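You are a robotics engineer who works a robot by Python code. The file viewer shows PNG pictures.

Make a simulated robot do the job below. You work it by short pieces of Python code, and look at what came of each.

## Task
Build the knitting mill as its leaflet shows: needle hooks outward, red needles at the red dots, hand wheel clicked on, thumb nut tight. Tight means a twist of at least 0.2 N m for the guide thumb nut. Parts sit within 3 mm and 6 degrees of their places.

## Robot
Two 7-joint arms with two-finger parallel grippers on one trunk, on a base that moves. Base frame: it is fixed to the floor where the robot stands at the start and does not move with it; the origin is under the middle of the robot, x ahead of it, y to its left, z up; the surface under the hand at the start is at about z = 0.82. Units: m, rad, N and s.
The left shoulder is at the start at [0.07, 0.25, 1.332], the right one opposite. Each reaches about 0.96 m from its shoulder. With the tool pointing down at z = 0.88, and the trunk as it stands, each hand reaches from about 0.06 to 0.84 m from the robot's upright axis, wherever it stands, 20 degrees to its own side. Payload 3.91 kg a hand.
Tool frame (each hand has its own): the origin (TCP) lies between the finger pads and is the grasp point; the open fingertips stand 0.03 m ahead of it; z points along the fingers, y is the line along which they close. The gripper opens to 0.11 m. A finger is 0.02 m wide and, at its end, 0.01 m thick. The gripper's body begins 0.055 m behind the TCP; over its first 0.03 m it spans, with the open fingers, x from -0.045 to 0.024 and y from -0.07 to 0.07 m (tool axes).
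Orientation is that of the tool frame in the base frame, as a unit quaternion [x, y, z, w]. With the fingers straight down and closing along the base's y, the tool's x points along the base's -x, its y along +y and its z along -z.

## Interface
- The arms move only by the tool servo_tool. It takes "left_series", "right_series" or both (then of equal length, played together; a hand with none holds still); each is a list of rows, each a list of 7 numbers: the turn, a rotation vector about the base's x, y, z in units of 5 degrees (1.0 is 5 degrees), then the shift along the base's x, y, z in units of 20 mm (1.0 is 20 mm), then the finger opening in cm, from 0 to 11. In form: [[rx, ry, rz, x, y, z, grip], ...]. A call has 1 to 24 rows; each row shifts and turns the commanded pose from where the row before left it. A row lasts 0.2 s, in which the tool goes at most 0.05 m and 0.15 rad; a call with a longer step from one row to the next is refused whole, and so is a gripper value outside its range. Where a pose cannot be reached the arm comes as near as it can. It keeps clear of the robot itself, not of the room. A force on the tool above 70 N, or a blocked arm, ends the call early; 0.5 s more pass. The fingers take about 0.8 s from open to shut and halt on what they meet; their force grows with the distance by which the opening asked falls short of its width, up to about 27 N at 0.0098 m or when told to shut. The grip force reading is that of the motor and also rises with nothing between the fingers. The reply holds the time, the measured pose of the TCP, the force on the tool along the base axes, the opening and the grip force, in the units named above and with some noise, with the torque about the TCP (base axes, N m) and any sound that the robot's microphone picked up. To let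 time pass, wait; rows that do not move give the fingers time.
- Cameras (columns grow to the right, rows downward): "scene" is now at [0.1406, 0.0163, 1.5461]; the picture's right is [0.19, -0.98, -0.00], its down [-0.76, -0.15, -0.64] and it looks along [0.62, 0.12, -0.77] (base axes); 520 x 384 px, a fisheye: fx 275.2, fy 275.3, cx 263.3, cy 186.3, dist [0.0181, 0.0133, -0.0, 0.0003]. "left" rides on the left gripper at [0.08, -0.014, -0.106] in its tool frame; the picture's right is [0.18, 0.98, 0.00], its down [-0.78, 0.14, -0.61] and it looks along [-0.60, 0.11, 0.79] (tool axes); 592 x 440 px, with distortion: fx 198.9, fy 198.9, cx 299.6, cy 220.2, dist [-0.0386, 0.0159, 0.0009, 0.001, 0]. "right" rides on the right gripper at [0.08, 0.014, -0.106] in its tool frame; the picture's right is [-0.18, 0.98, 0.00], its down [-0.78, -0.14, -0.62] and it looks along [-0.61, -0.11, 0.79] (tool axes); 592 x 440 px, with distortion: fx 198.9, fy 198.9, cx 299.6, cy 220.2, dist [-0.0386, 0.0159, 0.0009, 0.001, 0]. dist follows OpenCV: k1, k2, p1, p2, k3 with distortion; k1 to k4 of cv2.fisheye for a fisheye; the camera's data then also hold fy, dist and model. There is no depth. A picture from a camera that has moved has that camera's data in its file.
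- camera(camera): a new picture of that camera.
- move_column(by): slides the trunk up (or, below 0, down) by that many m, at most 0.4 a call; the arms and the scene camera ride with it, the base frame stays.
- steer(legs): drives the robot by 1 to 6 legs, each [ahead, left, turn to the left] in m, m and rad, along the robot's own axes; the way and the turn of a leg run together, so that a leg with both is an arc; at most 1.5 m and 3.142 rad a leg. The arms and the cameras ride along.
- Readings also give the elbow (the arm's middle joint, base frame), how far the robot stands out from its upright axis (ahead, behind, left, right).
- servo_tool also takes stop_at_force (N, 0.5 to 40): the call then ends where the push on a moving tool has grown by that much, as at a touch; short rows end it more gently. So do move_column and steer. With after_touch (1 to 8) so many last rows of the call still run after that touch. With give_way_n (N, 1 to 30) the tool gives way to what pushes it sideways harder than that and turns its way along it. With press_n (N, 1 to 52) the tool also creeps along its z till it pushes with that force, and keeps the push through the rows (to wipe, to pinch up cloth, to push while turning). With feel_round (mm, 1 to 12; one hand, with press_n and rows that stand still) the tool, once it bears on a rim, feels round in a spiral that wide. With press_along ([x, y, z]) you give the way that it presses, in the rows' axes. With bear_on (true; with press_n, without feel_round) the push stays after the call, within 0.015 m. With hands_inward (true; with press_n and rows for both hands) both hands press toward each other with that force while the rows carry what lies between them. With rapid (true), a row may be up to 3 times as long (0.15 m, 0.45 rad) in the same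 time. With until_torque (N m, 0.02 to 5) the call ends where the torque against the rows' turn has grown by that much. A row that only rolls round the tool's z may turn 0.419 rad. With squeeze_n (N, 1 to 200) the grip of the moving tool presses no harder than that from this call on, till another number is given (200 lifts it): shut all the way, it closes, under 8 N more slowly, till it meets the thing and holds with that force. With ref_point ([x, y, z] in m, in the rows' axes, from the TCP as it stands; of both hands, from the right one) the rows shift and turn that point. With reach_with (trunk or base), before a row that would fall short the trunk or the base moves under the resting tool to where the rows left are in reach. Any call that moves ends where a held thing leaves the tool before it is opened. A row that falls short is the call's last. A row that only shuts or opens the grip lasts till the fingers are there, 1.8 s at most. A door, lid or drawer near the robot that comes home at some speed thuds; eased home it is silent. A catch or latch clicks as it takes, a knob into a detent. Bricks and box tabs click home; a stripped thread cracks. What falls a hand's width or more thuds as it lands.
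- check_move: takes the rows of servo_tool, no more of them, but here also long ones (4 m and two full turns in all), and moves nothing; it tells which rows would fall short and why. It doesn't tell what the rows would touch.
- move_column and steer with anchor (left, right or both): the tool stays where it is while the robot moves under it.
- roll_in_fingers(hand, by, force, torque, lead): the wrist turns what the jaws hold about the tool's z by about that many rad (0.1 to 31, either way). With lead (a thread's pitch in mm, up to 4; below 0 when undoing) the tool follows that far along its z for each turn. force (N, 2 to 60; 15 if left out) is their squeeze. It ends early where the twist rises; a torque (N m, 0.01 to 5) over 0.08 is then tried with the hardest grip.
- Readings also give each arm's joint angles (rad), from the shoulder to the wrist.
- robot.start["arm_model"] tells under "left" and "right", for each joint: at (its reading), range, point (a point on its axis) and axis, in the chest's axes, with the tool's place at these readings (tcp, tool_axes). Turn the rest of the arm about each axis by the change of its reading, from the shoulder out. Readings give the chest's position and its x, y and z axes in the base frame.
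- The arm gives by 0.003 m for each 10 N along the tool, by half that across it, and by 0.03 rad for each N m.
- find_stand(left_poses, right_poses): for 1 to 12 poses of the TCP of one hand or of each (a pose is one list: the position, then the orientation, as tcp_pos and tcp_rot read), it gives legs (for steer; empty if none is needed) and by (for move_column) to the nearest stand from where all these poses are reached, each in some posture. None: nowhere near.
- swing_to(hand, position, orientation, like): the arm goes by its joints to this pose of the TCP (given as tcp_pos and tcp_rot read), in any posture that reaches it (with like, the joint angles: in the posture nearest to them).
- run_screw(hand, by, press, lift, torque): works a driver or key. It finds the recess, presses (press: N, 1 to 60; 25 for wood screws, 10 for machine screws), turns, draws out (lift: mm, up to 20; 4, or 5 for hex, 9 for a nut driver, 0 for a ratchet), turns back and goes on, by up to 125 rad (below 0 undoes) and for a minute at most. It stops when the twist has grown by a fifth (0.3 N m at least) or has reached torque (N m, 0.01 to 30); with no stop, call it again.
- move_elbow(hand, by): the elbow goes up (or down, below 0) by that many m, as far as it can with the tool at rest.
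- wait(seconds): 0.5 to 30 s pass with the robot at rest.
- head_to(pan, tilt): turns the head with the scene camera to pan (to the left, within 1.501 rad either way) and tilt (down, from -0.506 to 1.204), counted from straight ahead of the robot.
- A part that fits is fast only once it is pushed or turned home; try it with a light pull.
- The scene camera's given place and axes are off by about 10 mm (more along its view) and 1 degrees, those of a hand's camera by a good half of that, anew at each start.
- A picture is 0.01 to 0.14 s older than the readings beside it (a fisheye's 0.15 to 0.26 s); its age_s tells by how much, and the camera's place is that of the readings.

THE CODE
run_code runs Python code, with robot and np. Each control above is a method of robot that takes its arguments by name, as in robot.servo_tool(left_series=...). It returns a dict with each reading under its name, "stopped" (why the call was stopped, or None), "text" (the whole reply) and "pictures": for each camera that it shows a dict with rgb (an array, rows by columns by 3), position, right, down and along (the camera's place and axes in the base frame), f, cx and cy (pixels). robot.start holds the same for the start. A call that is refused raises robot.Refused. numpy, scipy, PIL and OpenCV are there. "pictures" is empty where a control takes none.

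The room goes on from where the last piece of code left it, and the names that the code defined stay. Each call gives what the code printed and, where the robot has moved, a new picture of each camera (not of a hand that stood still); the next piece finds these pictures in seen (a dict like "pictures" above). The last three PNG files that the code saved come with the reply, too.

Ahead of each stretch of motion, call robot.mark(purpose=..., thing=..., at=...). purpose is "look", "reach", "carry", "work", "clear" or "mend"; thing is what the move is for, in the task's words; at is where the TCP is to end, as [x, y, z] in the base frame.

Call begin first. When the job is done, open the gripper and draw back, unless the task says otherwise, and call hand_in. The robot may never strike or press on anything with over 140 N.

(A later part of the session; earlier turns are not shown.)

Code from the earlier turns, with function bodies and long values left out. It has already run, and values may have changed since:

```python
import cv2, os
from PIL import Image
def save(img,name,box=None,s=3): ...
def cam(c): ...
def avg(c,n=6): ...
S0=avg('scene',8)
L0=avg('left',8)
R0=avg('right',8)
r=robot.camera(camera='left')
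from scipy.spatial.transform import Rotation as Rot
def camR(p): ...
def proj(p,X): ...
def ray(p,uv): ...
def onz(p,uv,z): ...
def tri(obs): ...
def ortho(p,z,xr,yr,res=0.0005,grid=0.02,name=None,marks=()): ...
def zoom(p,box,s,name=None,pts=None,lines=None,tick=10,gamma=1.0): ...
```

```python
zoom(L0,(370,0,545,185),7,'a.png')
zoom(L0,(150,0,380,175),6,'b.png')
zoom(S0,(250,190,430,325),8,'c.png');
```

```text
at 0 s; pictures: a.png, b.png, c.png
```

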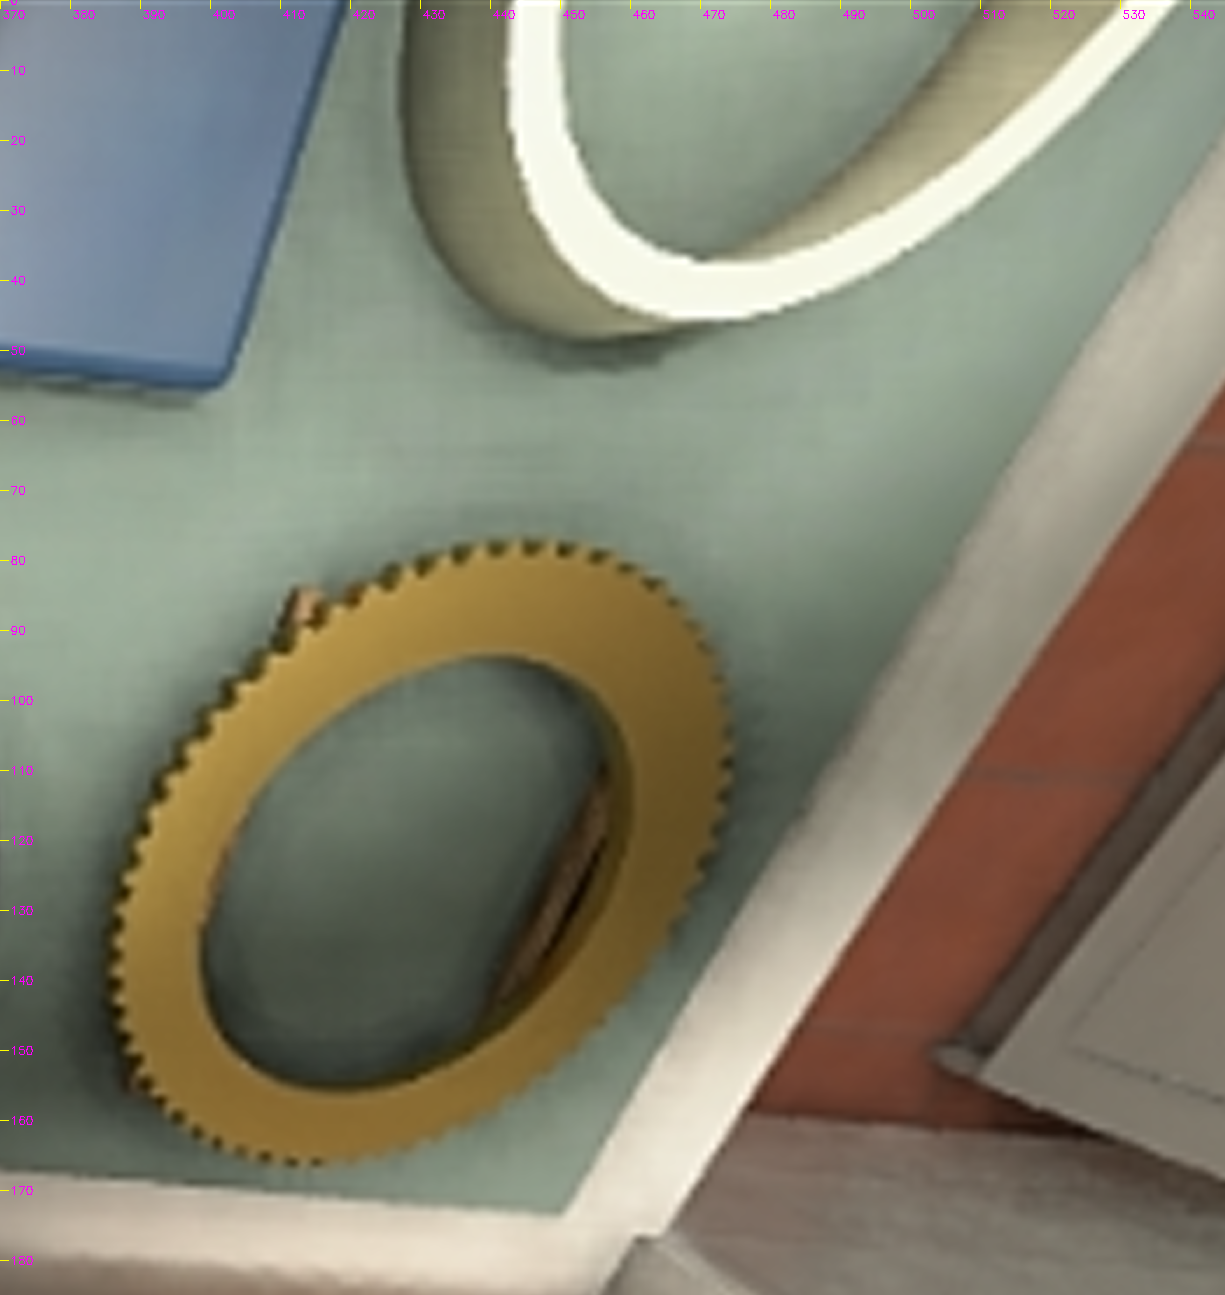

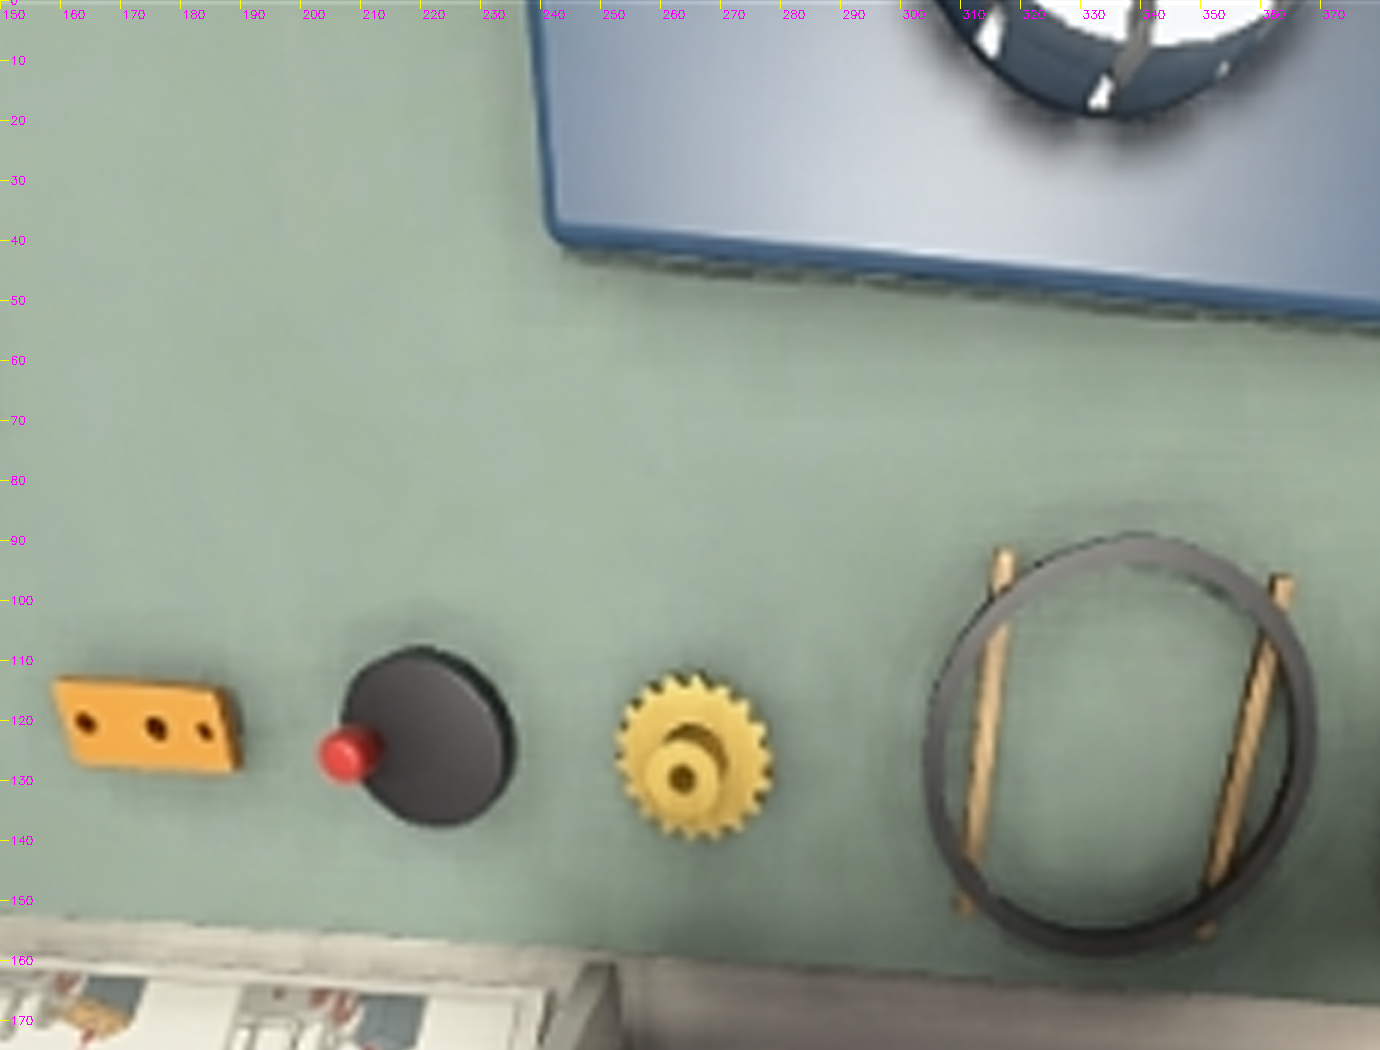

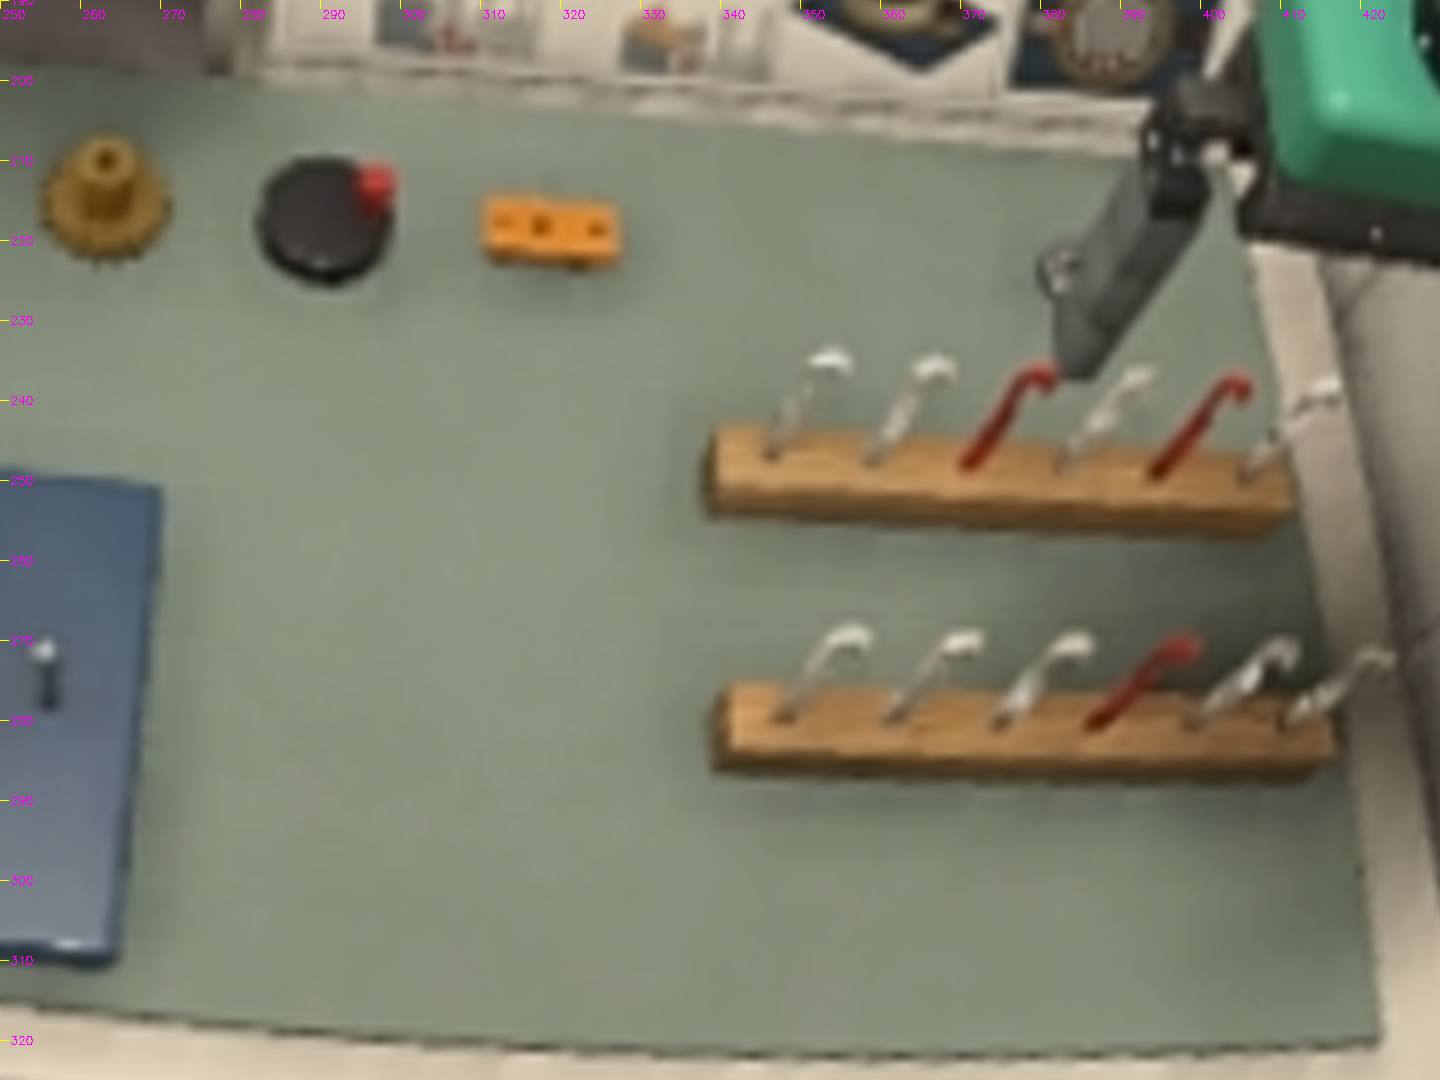

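```python
def tile(ims,cols):
    h=max(i.shape[0] for i in ims); w=max(i.shape[1] for i in ims)
    rows=(len(ims)+cols-1)//cols
    T=np.zeros((rows*(h+4),cols*(w+4),3),np.uint8)
    for k,i in enumerate(ims): T[(k//cols)*(h+4):(k//cols)*(h+4)+i.shape[0],(k%cols)*(w+4):(k%cols)*(w+4)+i.shape[1]]=i
    return T
def zt(lst,name,cols=3,half=20,s=10,gamma=1.0):
    ims=[zoom(p,(int(u)-half,int(v)-half,int(u)+half,int(v)+half),s,pts=[(u,v)],gamma=gamma) for p,(u,v) in lst]
    Image.fromarray(tile(ims,cols)).save(name)
zt([(L0,(38,147)),(L0,(56,112)),(R0,(192,81)),(R0,(273,240)),(S0,(110,289)),(R0,(295,215))],'a.png')
def toolpts(st,h,pts):
    R=Rot.from_quat(st[h+'_tcp_rot']).as_matrix(); return np.array(st[h+'_tcp_pos'])+np.asarray(pts)@R.T
fp=[[sx*0.01,sy*(0.055+t),0.03] for sx in(-1,1) for sy in (-1,1) for t in (0,0.01)]
zoom(L0,(110,160,470,320),4,'b.png',pts=toolpts(robot.start,'left',fp),gamma=0.7)
zoom(R0,(130,150,490,310),4,'c.png',pts=toolpts(robot.start,'right',fp),gamma=0.7);
print(robot.start['left_tcp_pos'],robot.start['left_tcp_rot'])
```

```text
[0.59, 0.1642, 1.1504] [0.0, 1.0, 0.0, 0.001]
at 0 s; pictures: a.png, b.png, c.png
```

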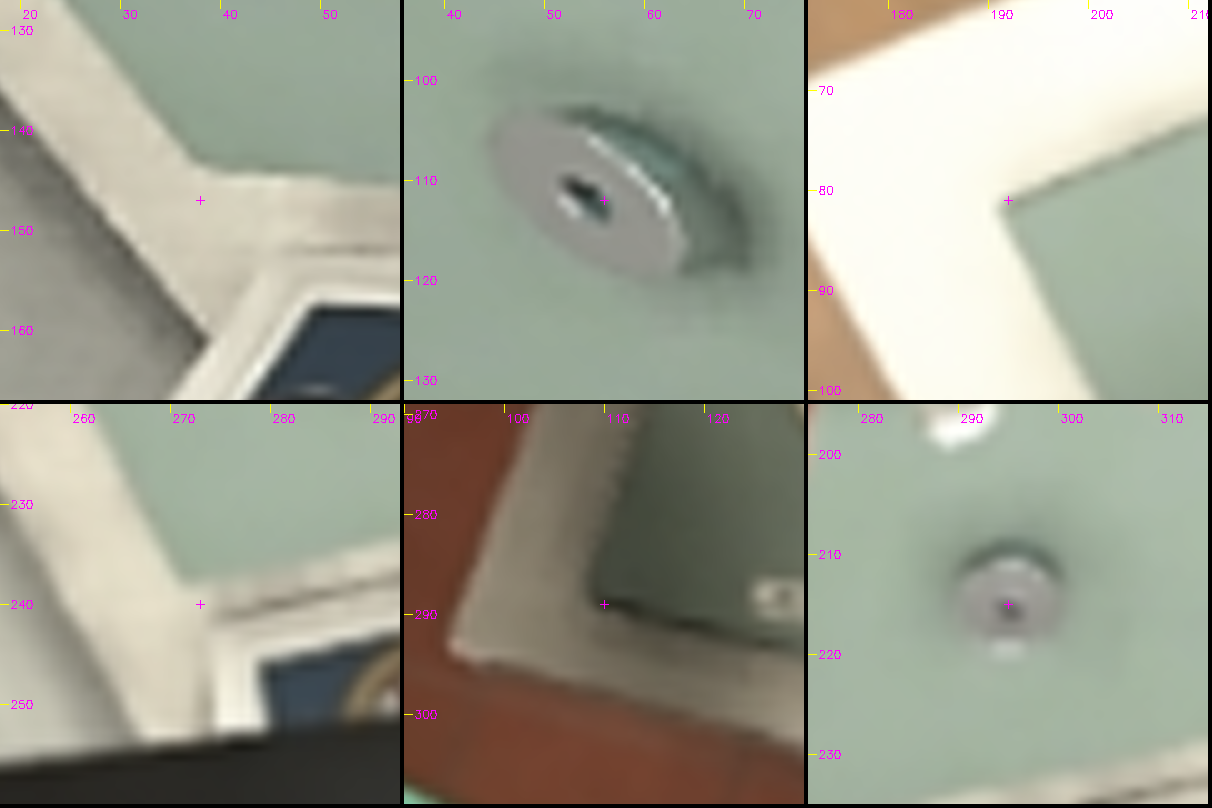

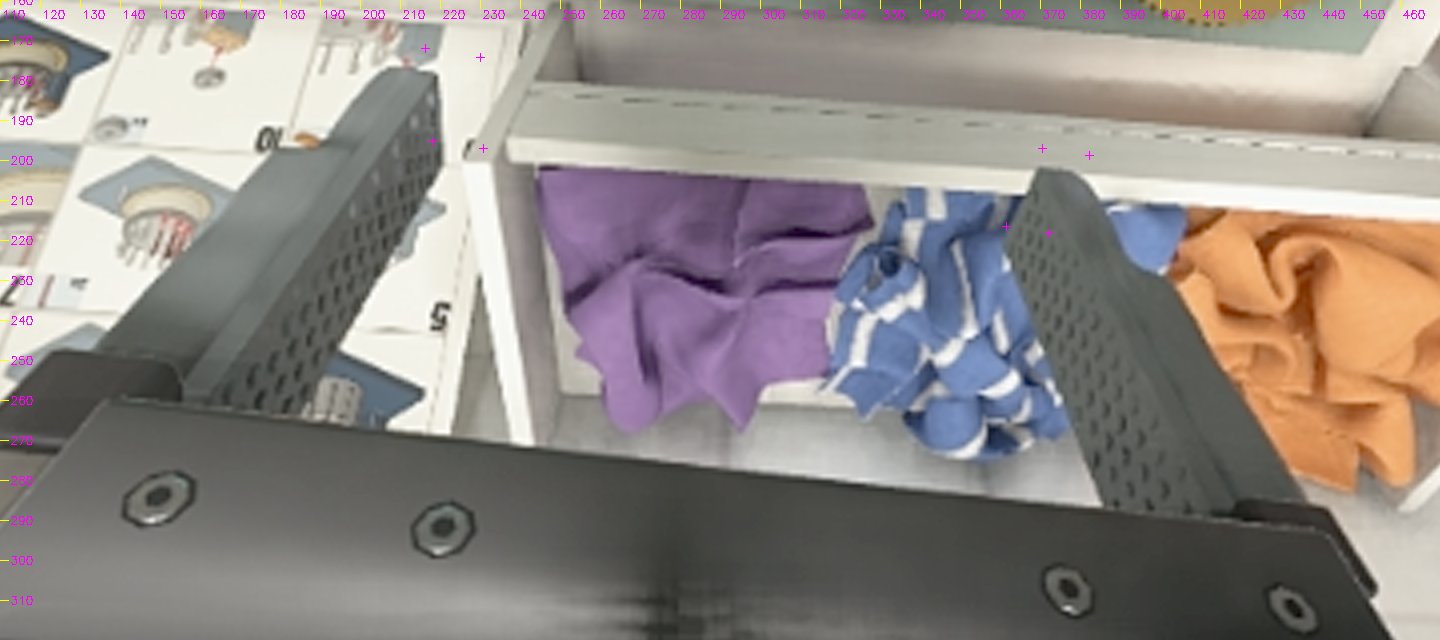

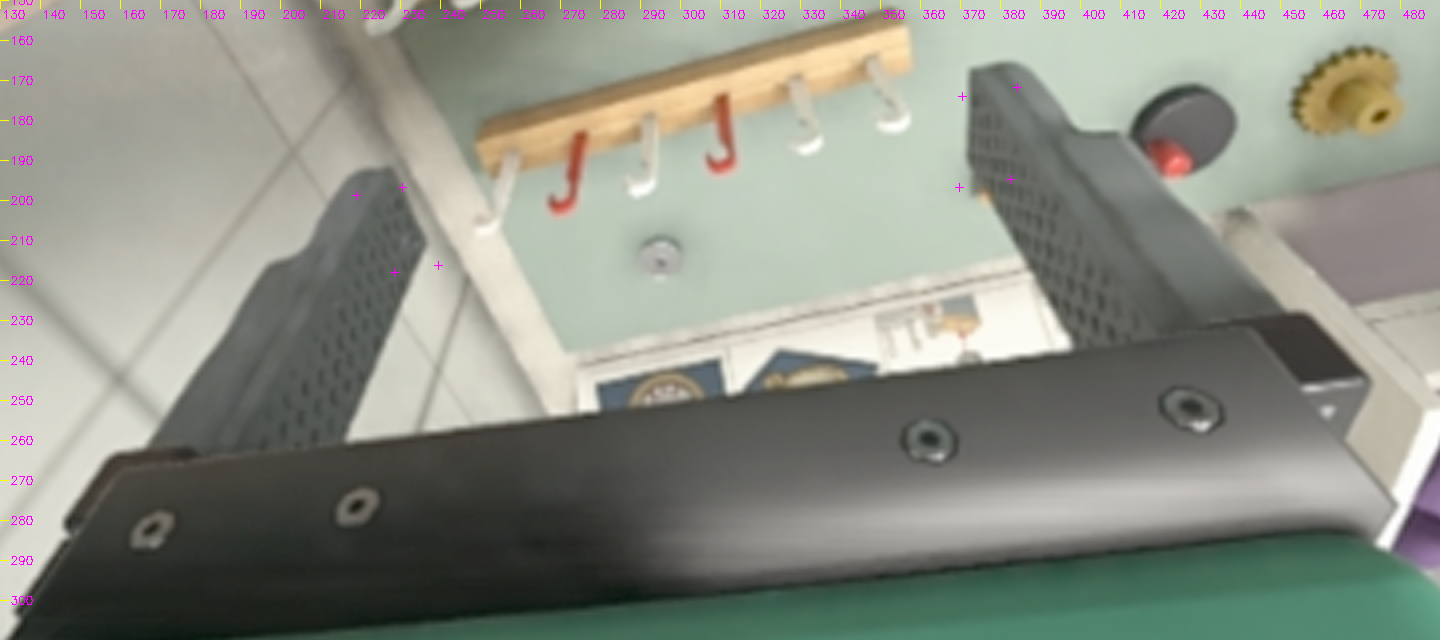

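```python
from scipy.optimize import least_squares
CORR={'scene':np.zeros(6),'left':np.zeros(6),'right':np.zeros(6)}
def fix(p,c=None):
    if c is None: c=CORR[p['cam']]
    q=dict(p); R=camR(p['nom'])
    q['position']=p['nom']['position']+c[:3]@R
    R2=Rot.from_rotvec(c[3:]).as_matrix().T@R
    q['right'],q['down'],q['along']=R2
    return q
def prep(p,c):
    p['cam']=c; p['nom']={k:np.array(p[k],float) for k in('position','right','down','along')}; return p
prep(S0,'scene');prep(L0,'left');prep(R0,'right')
V={'S0':S0,'L0':L0,'R0':R0}
# nominal tool-frame cameras
def toolcam(p,st,h):
    R=Rot.from_quat(st[h+'_tcp_rot']).as_matrix(); t=np.array(st[h+'_tcp_pos'])
    q=dict(p); q['position']=(p['nom']['position']-t)@R
    for k in('right','down','along'): q[k]=p['nom'][k]@R
    return prep(q,h)
TL=toolcam(L0,robot.start,'left');TR=toolcam(R0,robot.start,'right')
print(TL['nom'],TR['nom'])
OBS={
'pinion':{'S0':(263.2,210.0),'L0':(263.6,129.7),'R0':(475.0,178.8)},
'knob':{'S0':(297,212.7),'L0':(207.7,125.7),'R0':(424.2,191.0)},
'gmid':{'S0':(317.6,218.3),'L0':(176.0,121.3)},
'geye':{'S0':(324.7,218.7),'L0':(164.3,120.4)},
'nut':{'L0':(54.0,111.7),'R0':(295.2,215.2)},
'pintop':{'S0':(255.5,271.2),'R0':(533.7,45.5)},
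'pinbot':{'S0':(256,278.2),'R0':(502,50.3)},
'bFR':{'S0':(270.3,251),'L0':(242,40),'R0':(466.5,117.5)},
'bFL':{'S0':(184,241),'L0':(402.5,55)},
'mFL':{'S0':(147.7,188.0),'L0':(450.3,173.5)},
'mNR':{'S0':(422.5,320.2),'R0':(191,81.8)},
'mFR':{'L0':(37.7,143.7),'R0':(271.2,238.2)},
'sl1':{'S0':(230,228.7),'L0':(317.2,91.5),'R0':(528.5,130)},
'sl2':{'S0':(203.2,226.7),'L0':(363.7,96),'R0':(586.5,114.5)},
'leafc':{'L0':(49.2,157.3),'R0':(278.7,245.7)},
}
GO={'left':dict(scr=[(149.6,284.2),(220.7,291.8),(376.8,307.5),(433.1,312.0)],fin=[(219,178.3),(220.3,200.5),(369.5,202.0),(361.5,220.5)]),
'right':dict(scr=[(168.1,282.0),(219.4,276.8),(362.4,259.7),(427.8,251.8)],fin=[(227.5,191.8),(236.3,210),(372.5,167),(372,189)])}
def BA0():
    names=list(OBS); X0=np.array([tri([(V[v],uv) for v,uv in OBS[n].items()])[0] for n in names])
    x0=np.r_[np.zeros(18),0.024,-0.06,0.025,0.05,0.01,0.03,X0.ravel()]
    def f(x):
        C={'scene':x[:6],'left':x[6:12],'right':x[12:18]}; g=x[18:24]; X=x[24:].reshape(-1,3)
        r=[x[:3]/0.007,x[3:6]/0.012,x[6:9]/0.004,x[9:12]/0.007,x[12:15]/0.004,x[15:18]/0.007,[(g[4]-0.01)/0.001,(g[5]-0.03)/0.001]]
        F={v:fix(V[v],C[V[v]['cam']]) for v in V}
        for n,P in zip(names,X):
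            for v,uv in OBS[n].items(): r.append((proj(F[v],P)-uv)/0.5)
        scr=[[g[0],y,g[1]] for y in(-g[3],-g[2],g[2],g[3])]
        fin=[[g[4],-.055,g[5]],[-g[4],-.055,g[5]],[g[4],.055,g[5]],[-g[4],.055,g[5]]]
        for h,T in(('left',TL),('right',TR)):
            q=fix(T,C[h]); r.append(((proj(q,scr)-GO[h]['scr'])/0.3).ravel()); r.append(((proj(q,fin)-GO[h]['fin'])/0.7).ravel())
        return np.concatenate(r)
    s=least_squares(f,x0,x_scale=0.001)
    return s,names
s,names=BA0()
np.set_printoptions(precision=4,suppress=True,linewidth=160)
print(s.cost,s.x[:18].reshape(3,6),s.x[18:24]); sd=np.sqrt(np.diag(np.linalg.inv(s.jac.T@s.jac))); print(sd[:18].reshape(3,6))
for n,P,d in zip(names,s.x[24:].reshape(-1,3),sd[24:].reshape(-1,3)): print(n,P,d)
print(np.round(s.fun,1))
for i,k in enumerate(('scene','left','right')): CORR[k]=s.x[6*i:6*i+6]
```

```text
{'position': array([ 0.08078724, -0.0155    , -0.10646179]), 'right': array([ 1.78499243e-01,  9.83900000e-01, -5.56999243e-04]), 'down': array([-0.77762685,  0.1408    , -0.61264597]), 'along': array([-0.60282079,  0.1098    ,  0.79020722])} {'position': array([ 0.08202735,  0.0144    , -0.10667275]), 'right': array([-1.78198974e-01,  9.84000000e-01, -6.12797949e-04]), 'down': array([-0.7739366 , -0.1405    , -0.61740067]), 'along': array([-0.60765115, -0.1095    ,  0.7865757 ])}
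16.61898799660134 [[ 0.0026 -0.0007  0.0069  0.0044  0.0027 -0.0143]
 [ 0.0045 -0.0037  0.0096  0.002  -0.0029  0.0024]
 [ 0.0001  0.0045  0.0052 -0.0037  0.0013  0.0022]] [ 0.0233 -0.0636  0.0244  0.0445  0.0091  0.0292]
[[0.0047 0.0045 0.0024 0.0059 0.0057 0.0048]
 [0.0004 0.0009 0.0009 0.0047 0.0025 0.0015]
 [0.0004 0.0009 0.0009 0.0042 0.0023 0.0013]]
pinion [0.6114 0.1042 0.8594] [0.0016 0.0009 0.0022]
knob [0.621  0.0034 0.8619] [0.0016 0.0008 0.0021]
gmid [ 0.6283 -0.0632  0.8412] [0.0022 0.002  0.0042]
geye [ 0.6304 -0.0849  0.8415] [0.0022 0.0021 0.0041]
nut [ 0.6511 -0.2821  0.8402] [0.0022 0.0017 0.0026]
pintop [0.4022 0.0812 0.8887] [0.0012 0.0019 0.0025]
pinbot [0.4026 0.0809 0.842 ] [0.0014 0.0018 0.0028]
bFR [0.4905 0.06   0.8429] [0.0014 0.0007 0.0019]
bFL [0.4643 0.3109 0.8413] [0.0016 0.0018 0.0041]
mFL [0.6392 0.5313 0.8209] [0.0034 0.007  0.0081]
mNR [ 0.3531 -0.4089  0.8144] [0.0015 0.0051 0.0107]
mFR [ 0.7283 -0.3655  0.8254] [0.0029 0.0025 0.0031]
sl1 [0.5378 0.1896 0.8339] [0.0015 0.001  0.0023]
sl2 [0.5296 0.2735 0.8314] [0.0016 0.0014 0.0025]
leafc [ 0.7507 -0.3488  0.8353] [0.003  0.0023 0.003 ]
[ 0.4 -0.1  1.   0.4  0.2 -1.2  1.1 -0.9  2.4  0.3 -0.4  0.3  0.   1.1  1.3 -0.5  0.2  0.3 -0.9 -0.8  0.4  0.1  0.2 -0.   0.1  0.1 -0.1 -0.  -0.2  0.2  0.
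 -0.3  0.4 -0.3  0.2 -0.2  0.1 -0.1  0.1 -0.1  0.  -0.1 -0.   0.1  0.   0.3  0.1  0.1 -0.1 -0.9 -0.3 -0.4 -0.7 -0.9  0.2 -0.7 -0.5  0.4 -0.1 -0.  -0.1 -0.
 -0.2 -0.2 -0.1 -0.1 -0.2 -0.1 -0.1  0.   0.1 -0.3 -0.1  0.4  0.5  1.8  0.1  0.4  0.5  0.6  0.1  0.3 -0.1  0.2  0.1 -0.   0.1 -0.1 -0.   0.2 -0.2  0.2 -0.1
  0.4  0.2 -1.3 -0.   0.3  0.1  0.7  0.5  0.2  0.1  0.3 -0.8  0.7 -0.1  1.   0.1 -0.9  0.1  0.4 -0.3 -0.2  0.5 -1.   0.2 -0.3  0.5 -0.3 -0.1 -0.5]
at 0 s; pictures: none, as the robot has not moved
```

```python
for i in range(4):
    r=robot.camera(camera='left'); p=r['pictures']['left']; print(p['position'],p['along'],p['right'],list(r.keys()))
for i in range(4):
    r=robot.wait(seconds=0.5); print(r['left_tcp_pos'],r['left_tcp_rot'],r['right_tcp_pos'],r['right_tcp_rot'],r['left_opening'],r['left_wrist_force'],r['left_joint angles'])
print(r['text'])
p=cam('left');print(p['position'],p['along'],p['right'])
p=cam('right');print(p['position'],p['along'],p['right'])
```

```text
[0.509  0.1487 1.2567] [ 0.6044  0.1098 -0.789 ] [-0.1785  0.9839  0.0002] ['stopped', 'text', 'taken', 'pictures']
[0.509  0.1487 1.2567] [ 0.6044  0.1098 -0.789 ] [-0.1785  0.9839  0.0002] ['stopped', 'text', 'taken', 'pictures']
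[0.509  0.1487 1.2567] [ 0.6044  0.1098 -0.789 ] [-0.1785  0.9839  0.0002] ['stopped', 'text', 'taken', 'pictures']
[0.509  0.1487 1.2567] [ 0.6044  0.1098 -0.789 ] [-0.1785  0.9839  0.0002] ['stopped', 'text', 'taken', 'pictures']
[0.5901, 0.1646, 1.1504] [0.0, 1.0, 0.001, 0.0] [0.443, -0.2335, 1.123] [0.0, 1.0, 0.0, -0.002] 0.1097 [0.2, 0.7, 0.1] [1.37, 0.644, -1.271, 1.759, -1.7, 1.773, -2.063]
[0.5901, 0.1647, 1.1505] [0.0, 1.0, 0.0, 0.0] [0.443, -0.2335, 1.123] [0.0, 1.0, 0.0, -0.002] 0.1097 [0.5, -0.3, -1.0] [1.37, 0.644, -1.271, 1.759, -1.7, 1.773, -2.063]
[0.5901, 0.1647, 1.1505] [0.0, 1.0, 0.001, 0.0] [0.443, -0.2335, 1.123] [0.0, 1.0, 0.0, -0.002] 0.1097 [0.1, -0.2, 0.2] [1.37, 0.644, -1.271, 1.759, -1.7, 1.773, -2.063]
[0.5901, 0.1647, 1.1505] [0.0, 1.0, 0.001, 0.0] [0.443, -0.2335, 1.123] [0.0, 1.0, 0.0, -0.002] 0.1097 [-0.6, -0.2, -0.3] [1.37, 0.644, -1.271, 1.759, -1.7, 1.773, -2.063]
clock: 2.0
left_tcp_pos: [0.5901, 0.1647, 1.1505]
left_tcp_rot: [0.0, 1.0, 0.001, 0.0]
left_wrist_force: [-0.6, -0.2, -0.3]
left_mean force: [-0.1, 0.42, -0.01]
left_moment: [-0.01, -0.03, 0.02]
left_opening: 0.1097
left_gripper_force: 0.0
left_joint angles: [1.37, 0.644, -1.271, 1.759, -1.7, 1.773, -2.063]
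left_elbow: [0.3944, 0.4761, 1.2719]
right_tcp_pos: [0.443, -0.2335, 1.123]
right_tcp_rot: [0.0, 1.0, 0.0, -0.002]
right_wrist_force: [0.0, 1.2, -0.9]
right_mean force: [-0.26, 0.05, -0.38]
right_moment: [0.01, 0.01, 0.01]
right_opening: 0.1099
right_gripper_force: 0.1
right_joint angles: [0.901, 0.855, -0.829, 2.25, -1.792, 1.981, -1.955]
right_elbow: [0.2929, -0.5422, 1.1721]
trunk travel left (down, up): [-0.767, 0.173]
robot x, y, heading: [0.0, 0.001, 0.0]
stands out: [0.643, 0.29, 0.554, 0.625]
chest position: [0.0044, 0.0003, 1.3312]
chest axes: [[1.0, 0.0, -0.0038], [0.0, 1.0, 0.0003], [0.0038, -0.0003, 1.0]]
head pan, tilt: [0.195, 0.878]
[0.5092 0.1491 1.2568] [ 0.6036  0.1101 -0.7896] [-0.1786  0.9839  0.0007]
[ 0.3615 -0.2191  1.2301] [ 0.6037 -0.1092 -0.7897] [0.1782 0.984  0.    ]
at 2 s; pictures: scene
```

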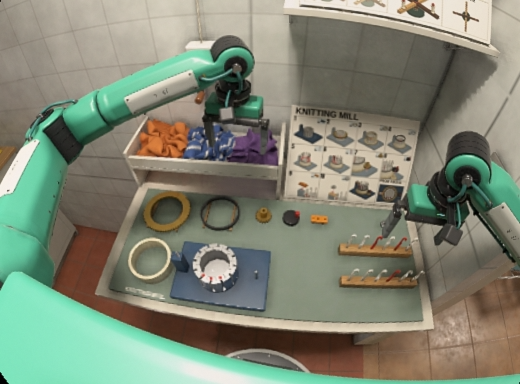

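```python
from scipy.ndimage import map_coordinates, gaussian_filter1d
def circ(c,r,a0=0,a1=360,n=90):
    a=np.radians(np.linspace(a0,a1,n)); return np.stack([c[0]+r*np.cos(a),c[1]+r*np.sin(a),np.full_like(a,c[2])],-1)
def samp(img,uv):
    return np.stack([map_coordinates(img[...,k].astype(np.float32),[uv[...,1],uv[...,0]],order=1,mode='nearest') for k in range(3)],-1)
def edges(p,L,w=2.5,thr=6,sign=0,chan=None):
    uv=proj(p,L); t=np.gradient(uv,axis=0); t/=np.linalg.norm(t,axis=1)[:,None]+1e-9; n=np.stack([-t[:,1],t[:,0]],-1)
    d=np.arange(-w-1,w+1.01,0.1); P=uv[:,None]+n[:,None]*d[None,:,None]
    I=(samp(p['rgb'],P)+samp(p['rgb'],P+0.6*t[:,None])+samp(p['rgb'],P-0.6*t[:,None]))/3
    G=gaussian_filter1d(I,5,axis=1,order=1,mode='nearest')*10
    if chan is not None: g=G@np.array(chan,float); g=g*sign if sign else abs(g)
    else: g=np.linalg.norm(G,axis=2) if not sign else sign*G.mean(2)*1.7
    g=g[:,10:-10]; dd=d[10:-10]; k=g.argmax(1); m=g.max(1)
    H,W=p['rgb'].shape[:2]
    ok=(m>thr)&(k>0)&(k<len(dd)-1)&(uv[:,0]>3)&(uv[:,0]<W-4)&(uv[:,1]>3)&(uv[:,1]<H-4)
    return uv+n*dd[k][:,None],n,ok
def fitmodel(model,x0,ws=(3,2,1.2,1.2),prior=None,thr=6,verbose=True):
    # model(x)-> list of (view, 3D polyline[,sign])
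    x=np.array(x0,float)
    for w in ws:
        E=[edges(m[0],m[1],w,thr,*(m[2:])) for m in model(x)]
        def f(y):
            r=[((proj(m[0],m[1])-e[0])*e[1]).sum(1)[e[2]] for m,e in zip(model(y),E)]
            if prior is not None: r.append(np.array(prior(y),float))
            return np.concatenate(r)
        s=least_squares(f,x,loss='soft_l1',f_scale=0.3,x_scale=0.001); x=s.x
    if verbose: print(x,'rms',round(float(np.sqrt(np.mean(s.fun**2))),2),'med',round(float(np.median(abs(s.fun))),2),'n',len(s.fun))
    return x
S=fix(S0);L=fix(L0);R_=fix(R0)
def c_from(p,uvs,z):
    X=onz(p,uvs,z); A=np.c_[2*X[:,:2],np.ones(len(X))]; s=np.linalg.lstsq(A,(X[:,:2]**2).sum(1),rcond=None)[0]; return s[0],s[1],np.sqrt(s[2]+s[0]**2+s[1]**2)
for z in (0.84,0.85): print('gear in',z,c_from(L,[(441,93.3),(460.5,114),(418,155.7),(398.5,135),(410,108.5),(447,143)],z),c_from(S,[(168,195.8),(182.5,206),(163,224),(150,212)],z))
for z in (0.86,0.87,0.88): print('sleeve out',z,c_from(L,[(442.3,10),(448,32),(472,46),(505,33.5),(530,9)],z),c_from(S,[(152,237),(170.7,254),(146,279),(127.7,261)],z))
for z in (0.90,0.91,0.92): print('cyl',z,c_from(S,[(214,243),(236.3,262),(212,283.5),(192.3,264)],z))
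for z in (0.84,0.85): print('black',z,c_from(L,[(339,88.7),(369.5,121),(333,159),(303.8,126)],z),c_from(R_,[(572,117),(508,168),(528,181.5)],z))
```

```text
gear in 0.84 (np.float64(0.5552593916627168), np.float64(0.41310381569422044), np.float64(0.05614719512174732)) (np.float64(0.5578446926252837), np.float64(0.4116961891736411), np.float64(0.055239503604268395))
gear in 0.85 (np.float64(0.5541739617726387), np.float64(0.4067255553435922), np.float64(0.05476713498978001)) (np.float64(0.5519698775066578), np.float64(0.4060351506861869), np.float64(0.05445172660697928))
sleeve out 0.86 (np.float64(0.3761933727528092), np.float64(0.38708646308752664), np.float64(0.06477418266142403)) (np.float64(0.3795155612262785), np.float64(0.3854177981835363), np.float64(0.06583349736712737))
sleeve out 0.87 (np.float64(0.37968069679807126), np.float64(0.38105099629654), np.float64(0.06309976488690294)) (np.float64(0.37608610281711374), np.float64(0.3799763156592763), np.float64(0.06486707362728701))
sleeve out 0.88 (np.float64(0.3831680208433327), np.float64(0.3750155295055538), np.float64(0.06142534711238479)) (np.float64(0.37265664440794677), np.float64(0.3745348331350158), np.float64(0.06390064988744416))
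cyl 0.9 (np.float64(0.39744514129934483), np.float64(0.1874437777753864), np.float64(0.056597656099714386))
cyl 0.91 (np.float64(0.39352212315874885), np.float64(0.18475036239264436), np.float64(0.0557149828992951))
cyl 0.92 (np.float64(0.38959910501815337), np.float64(0.18205694700990216), np.float64(0.05483230969887663))
black 0.84 (np.float64(0.5876797488579534), np.float64(0.23823659036916062), np.float64(0.06251047347855422)) (np.float64(0.5886309135797108), np.float64(0.240479174788385), np.float64(0.06322122900365588))
black 0.85 (np.float64(0.5857974484860642), np.float64(0.23615644830449523), np.float64(0.06097400826259796)) (np.float64(0.582955214539369), np.float64(0.22861311308608095), np.float64(0.061594122922798845))
at 2 s; pictures: none, as the robot has not moved
```

```python
ST=r
GR={'left':11.0,'right':11.0}
RD=np.array([[-1,0,0],[0,1,0],[0,0,-1.]])
def Rz(a): return Rot.from_euler('z',a,degrees=True).as_matrix()
def down(yaw): return Rz(yaw)@RD
def pose(h,st=None):
    st=st or ST; return np.array(st[h+'_tcp_pos'],float),Rot.from_quat(st[h+'_tcp_rot']).as_matrix()
def yawof(R): return np.degrees(np.arctan2(-R[0,1],R[1,1]))
def tiltof(R): return np.degrees(Rot.from_matrix(R@down(yawof(R)).T).as_rotvec())
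def plan(h,wps,v=0.04,w=0.13,nmin=2,start=None,ease=True,smooth=True):
    # wps: list of (pos,R or None,grip or None); one flowing path
    p0,R0_=start or pose(h); g0=GR[h]
    Ps=[p0];Rs=[R0_];Gs=[g0]
    for p,R,g in wps:
        Ps.append(np.array(p,float)); Rs.append(Rs[-1] if R is None else R); Gs.append(Gs[-1] if g is None else g)
    rv=[Rot.from_matrix(Rs[i+1]@Rs[i].T).as_rotvec() for i in range(len(wps))]
    T=np.array([max(np.linalg.norm(Ps[i+1]-Ps[i])/v,np.linalg.norm(rv[i])/w,1e-3) for i in range(len(wps))]); C=np.r_[0,np.cumsum(T)]
    n=max(nmin,int(np.ceil(C[-1]+(1.6 if ease else 0))))
    wt=np.ones(n)
    if ease and n>=5: wt[0]=wt[-1]=0.4; wt[1]=wt[-2]=0.8
    elif ease and n>=3: wt[0]=wt[-1]=0.6
    u=np.cumsum(wt)/wt.sum()*C[-1]
    rows=[];pp,Rp=p0,R0_
    for t in u:
        i=min(np.searchsorted(C,t,side='right')-1,len(wps)-1); a=min((t-C[i])/T[i],1)
        p=Ps[i]+a*(Ps[i+1]-Ps[i]); R=Rot.from_rotvec(a*rv[i]).as_matrix()@Rs[i]; g=Gs[i]+a*(Gs[i+1]-Gs[i])
        rows.append([float(x) for x in np.r_[np.degrees(Rot.from_matrix(R@Rp.T).as_rotvec())/5,(p-pp)/0.02,np.clip(g,0,11)]]); pp,Rp=p,R
    return rows
def rep(h):
    p,R=pose(h); print(h,'p',p,'yaw %.2f'%yawof(R),'tilt',np.round(tiltof(R)[:2],2),'F',ST.get(h+'_mean force',ST[h+'_wrist_force']),'M',ST[h+'_moment'],'open',ST[h+'_opening'],'gf',ST[h+'_gripper_force'],'stop',ST['stopped'],'t',ST['clock'])
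    known=('clock','left_','right_','trunk','robot x','stands','chest','head')
    for l in ST['text'].split('\n'):
        if not l.startswith(known): print('   >',l)
def run(h,rows,quiet=False,**kw):
    global ST
    for i in range(0,len(rows),24):
        ST=robot.servo_tool(**{h+'_series':rows[i:i+24]},**kw)
        GR[h]=rows[i:i+24][-1][6]
        if ST['stopped']: break
    if not quiet: rep(h)
    return ST
def chk(h,rows): 
    r=robot.check_move(**{h+'_series':rows}); print(r['text']); return r
def mark(p,t,at): robot.mark(purpose=p,thing=t,at=[round(float(a),4) for a in at])
def snap(c,name,n=4):
    p=prep(avg(c,n),c); p['st']=ST; V[name]=p; return fix(p)
zt([(L0,(229,199)),(S0,(283,167)),(L0,(528,222)),(S0,(126,156))],'a.png',cols=2,half=25,s=9)
chk('left',plan('left',[((0.555,0.342,0.95),down(0),5.5)]))
```

```text
every row is in reach
at 2 s; pictures: scene, a.png
```

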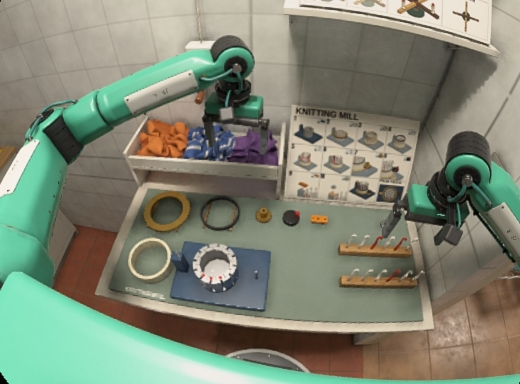

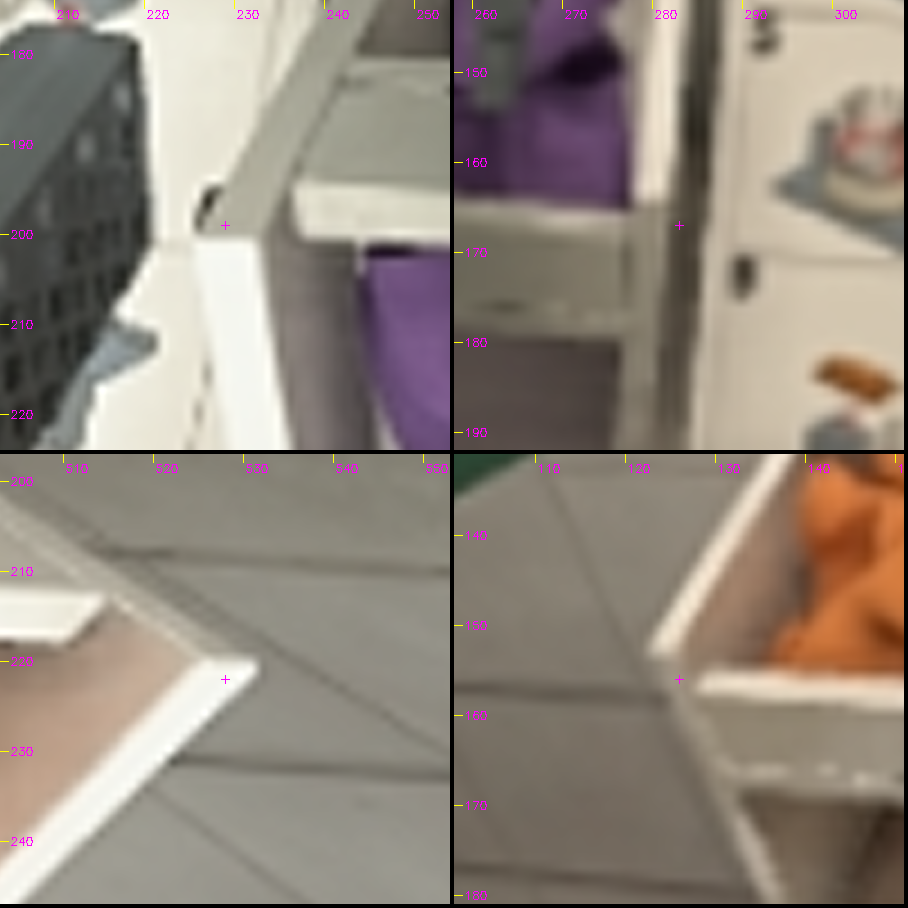

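```python
a=tri([(L,(225.7,200.3)),(S,(282,164.3))]);b=tri([(L,(531.5,220)),(S,(122.7,153))]);print(a,b)
if min(a[0][0],b[0][0])>0.63:
    mark('reach','ring gear',(0.555,0.342,0.87))
    run('left',plan('left',[((0.555,0.342,0.95),down(0),5.5)]))
    L1=snap('left','L1'); S1=snap('scene','S1')
    zoom(L1,(180,60,592,330),3.5,'a.png')
    print(toolcam(V['L1'],ST,'left')['nom'])
```

```text
(array([0.6941, 0.0682, 0.9818]), [array([ 0.2, -0.3]), array([ 0.1, -0.2])]) (array([0.6398, 0.572 , 0.9865]), [array([-0.2, -0.4]), array([-0.1, -0.2])])
left p [0.5542 0.3403 0.9503] yaw -0.11 tilt [-0.11  0.  ] F [0.1, -1.3, 0.2] M [0.01, 0.02, 0.01] open 0.055 gf 0.0 stop None t 5.0
   > left joints allow a turn about the tool's z of: [0.524, -5.76]
{'position': array([ 0.0803, -0.0143, -0.1058]), 'right': array([ 0.1814,  0.9834, -0.0009]), 'down': array([-0.7763,  0.1426, -0.614 ]), 'along': array([-0.6037,  0.112 ,  0.7894])}
at 5 s; pictures: scene, left, a.png
```

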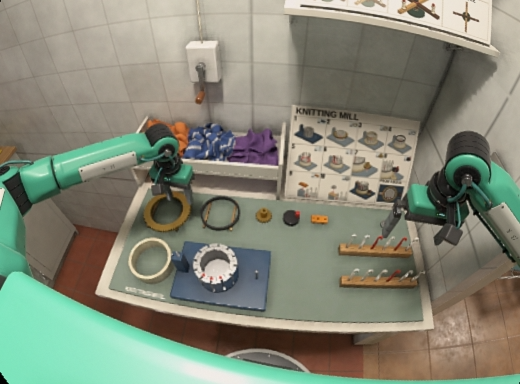

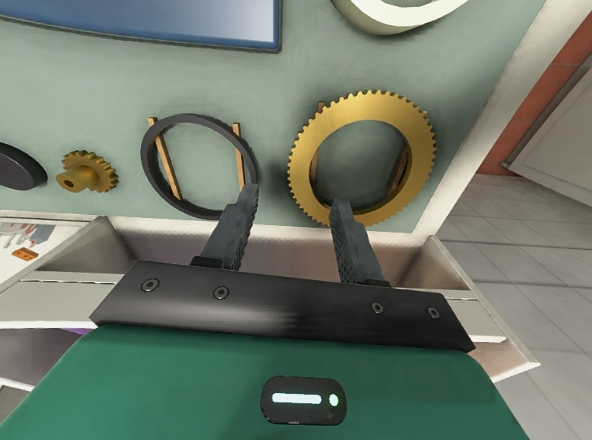

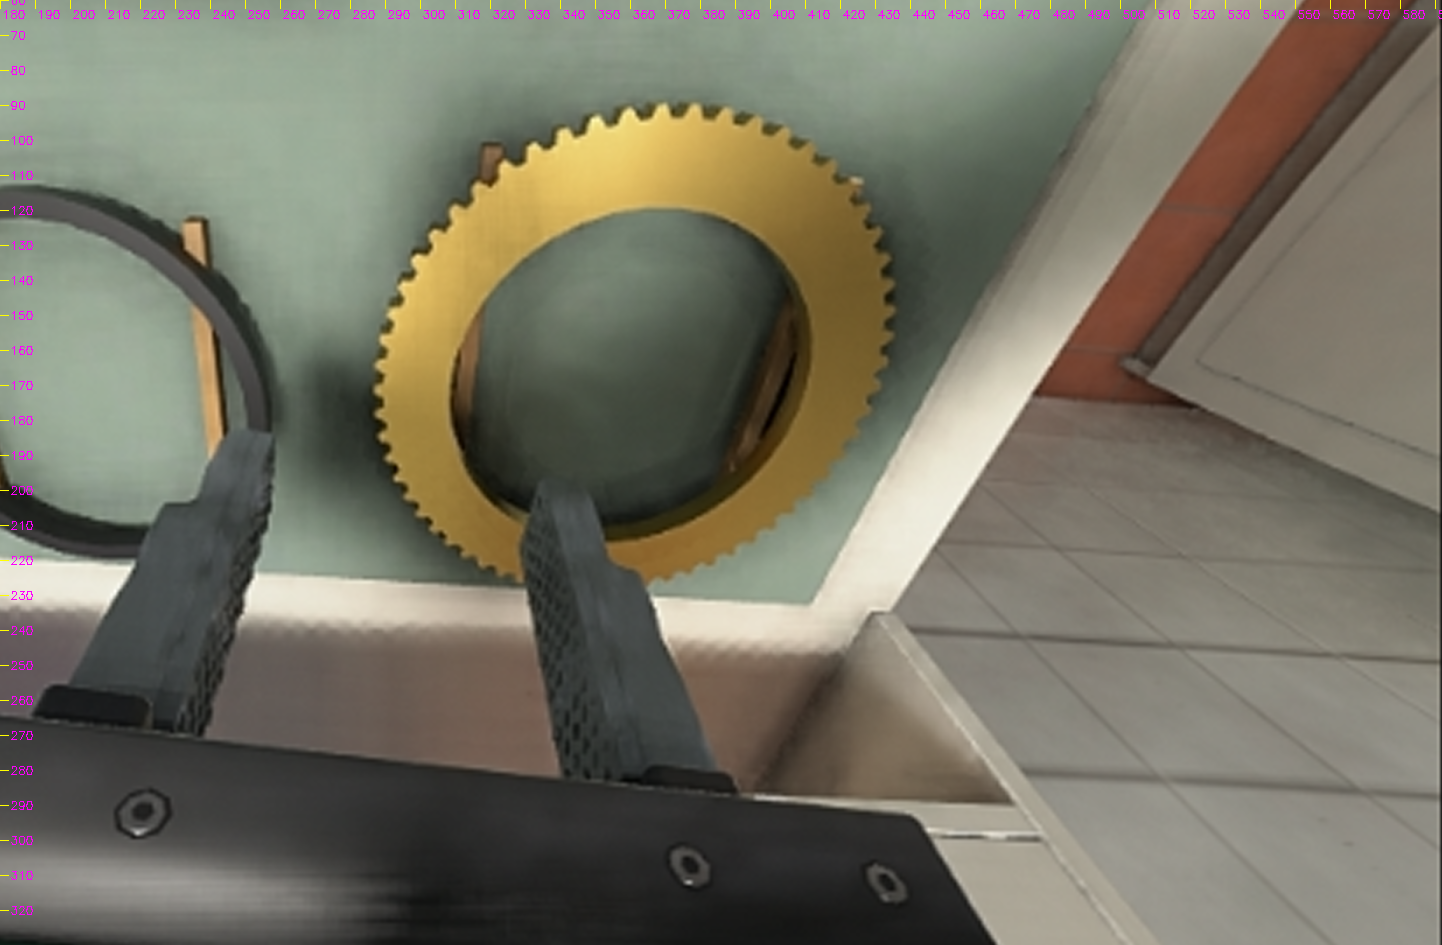

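```python
def mount(h):
    sg=1 if h=='left' else -1; a=np.radians(10.28); b=np.radians(37.95)
    r=np.array([sg*np.sin(a),np.cos(a),0]); al=np.array([-np.sin(b)*np.cos(a),sg*np.sin(b)*np.sin(a),np.cos(b)])
    return dict(position=np.array([0.0803,-sg*0.0145,-0.106]),right=r,down=np.cross(al,r),along=al)
def handpose(p):
    m=mount(p['cam']); R=camR(p['nom']).T@camR(m); return p['nom']['position']-R@m['position'],R
def TC(h,p=None):
    q=dict(p or (L0 if h=='left' else R0)); q.update(mount(h)); return prep(q,h)
TL=TC('left');TR=TC('right')
_pose_read=pose
def pose(h,st=None):
    return handpose(prep(cam(h),h))
for n in ('L0','R0','L1'):
    p,R=handpose(V[n]); print(n,p,yawof(R),tiltof(R))
zt([(V['L1'],uv) for uv in [(68,183),(281,51),(412,232),(153,118),(236,122),(254,192),(333,205),(320,101),(433,235)]],'a.png',cols=3,half=18,s=12,gamma=0.8)
zoom(V['S1'],(150,225,290,320),10,'b.png');
```

```text
L0 [0.5892 0.1632 1.1506] 0.004170089353293666 [0.0009 0.0509 0.    ]
R0 [ 0.4416 -0.234   1.1238] 0.01697977589562022 [0.003  0.0459 0.    ]
L1 [0.554  0.3408 0.95  ] 0.053813536822473675 [-0.0796  0.0806 -0.0001]
at 5 s; pictures: a.png, b.png
```

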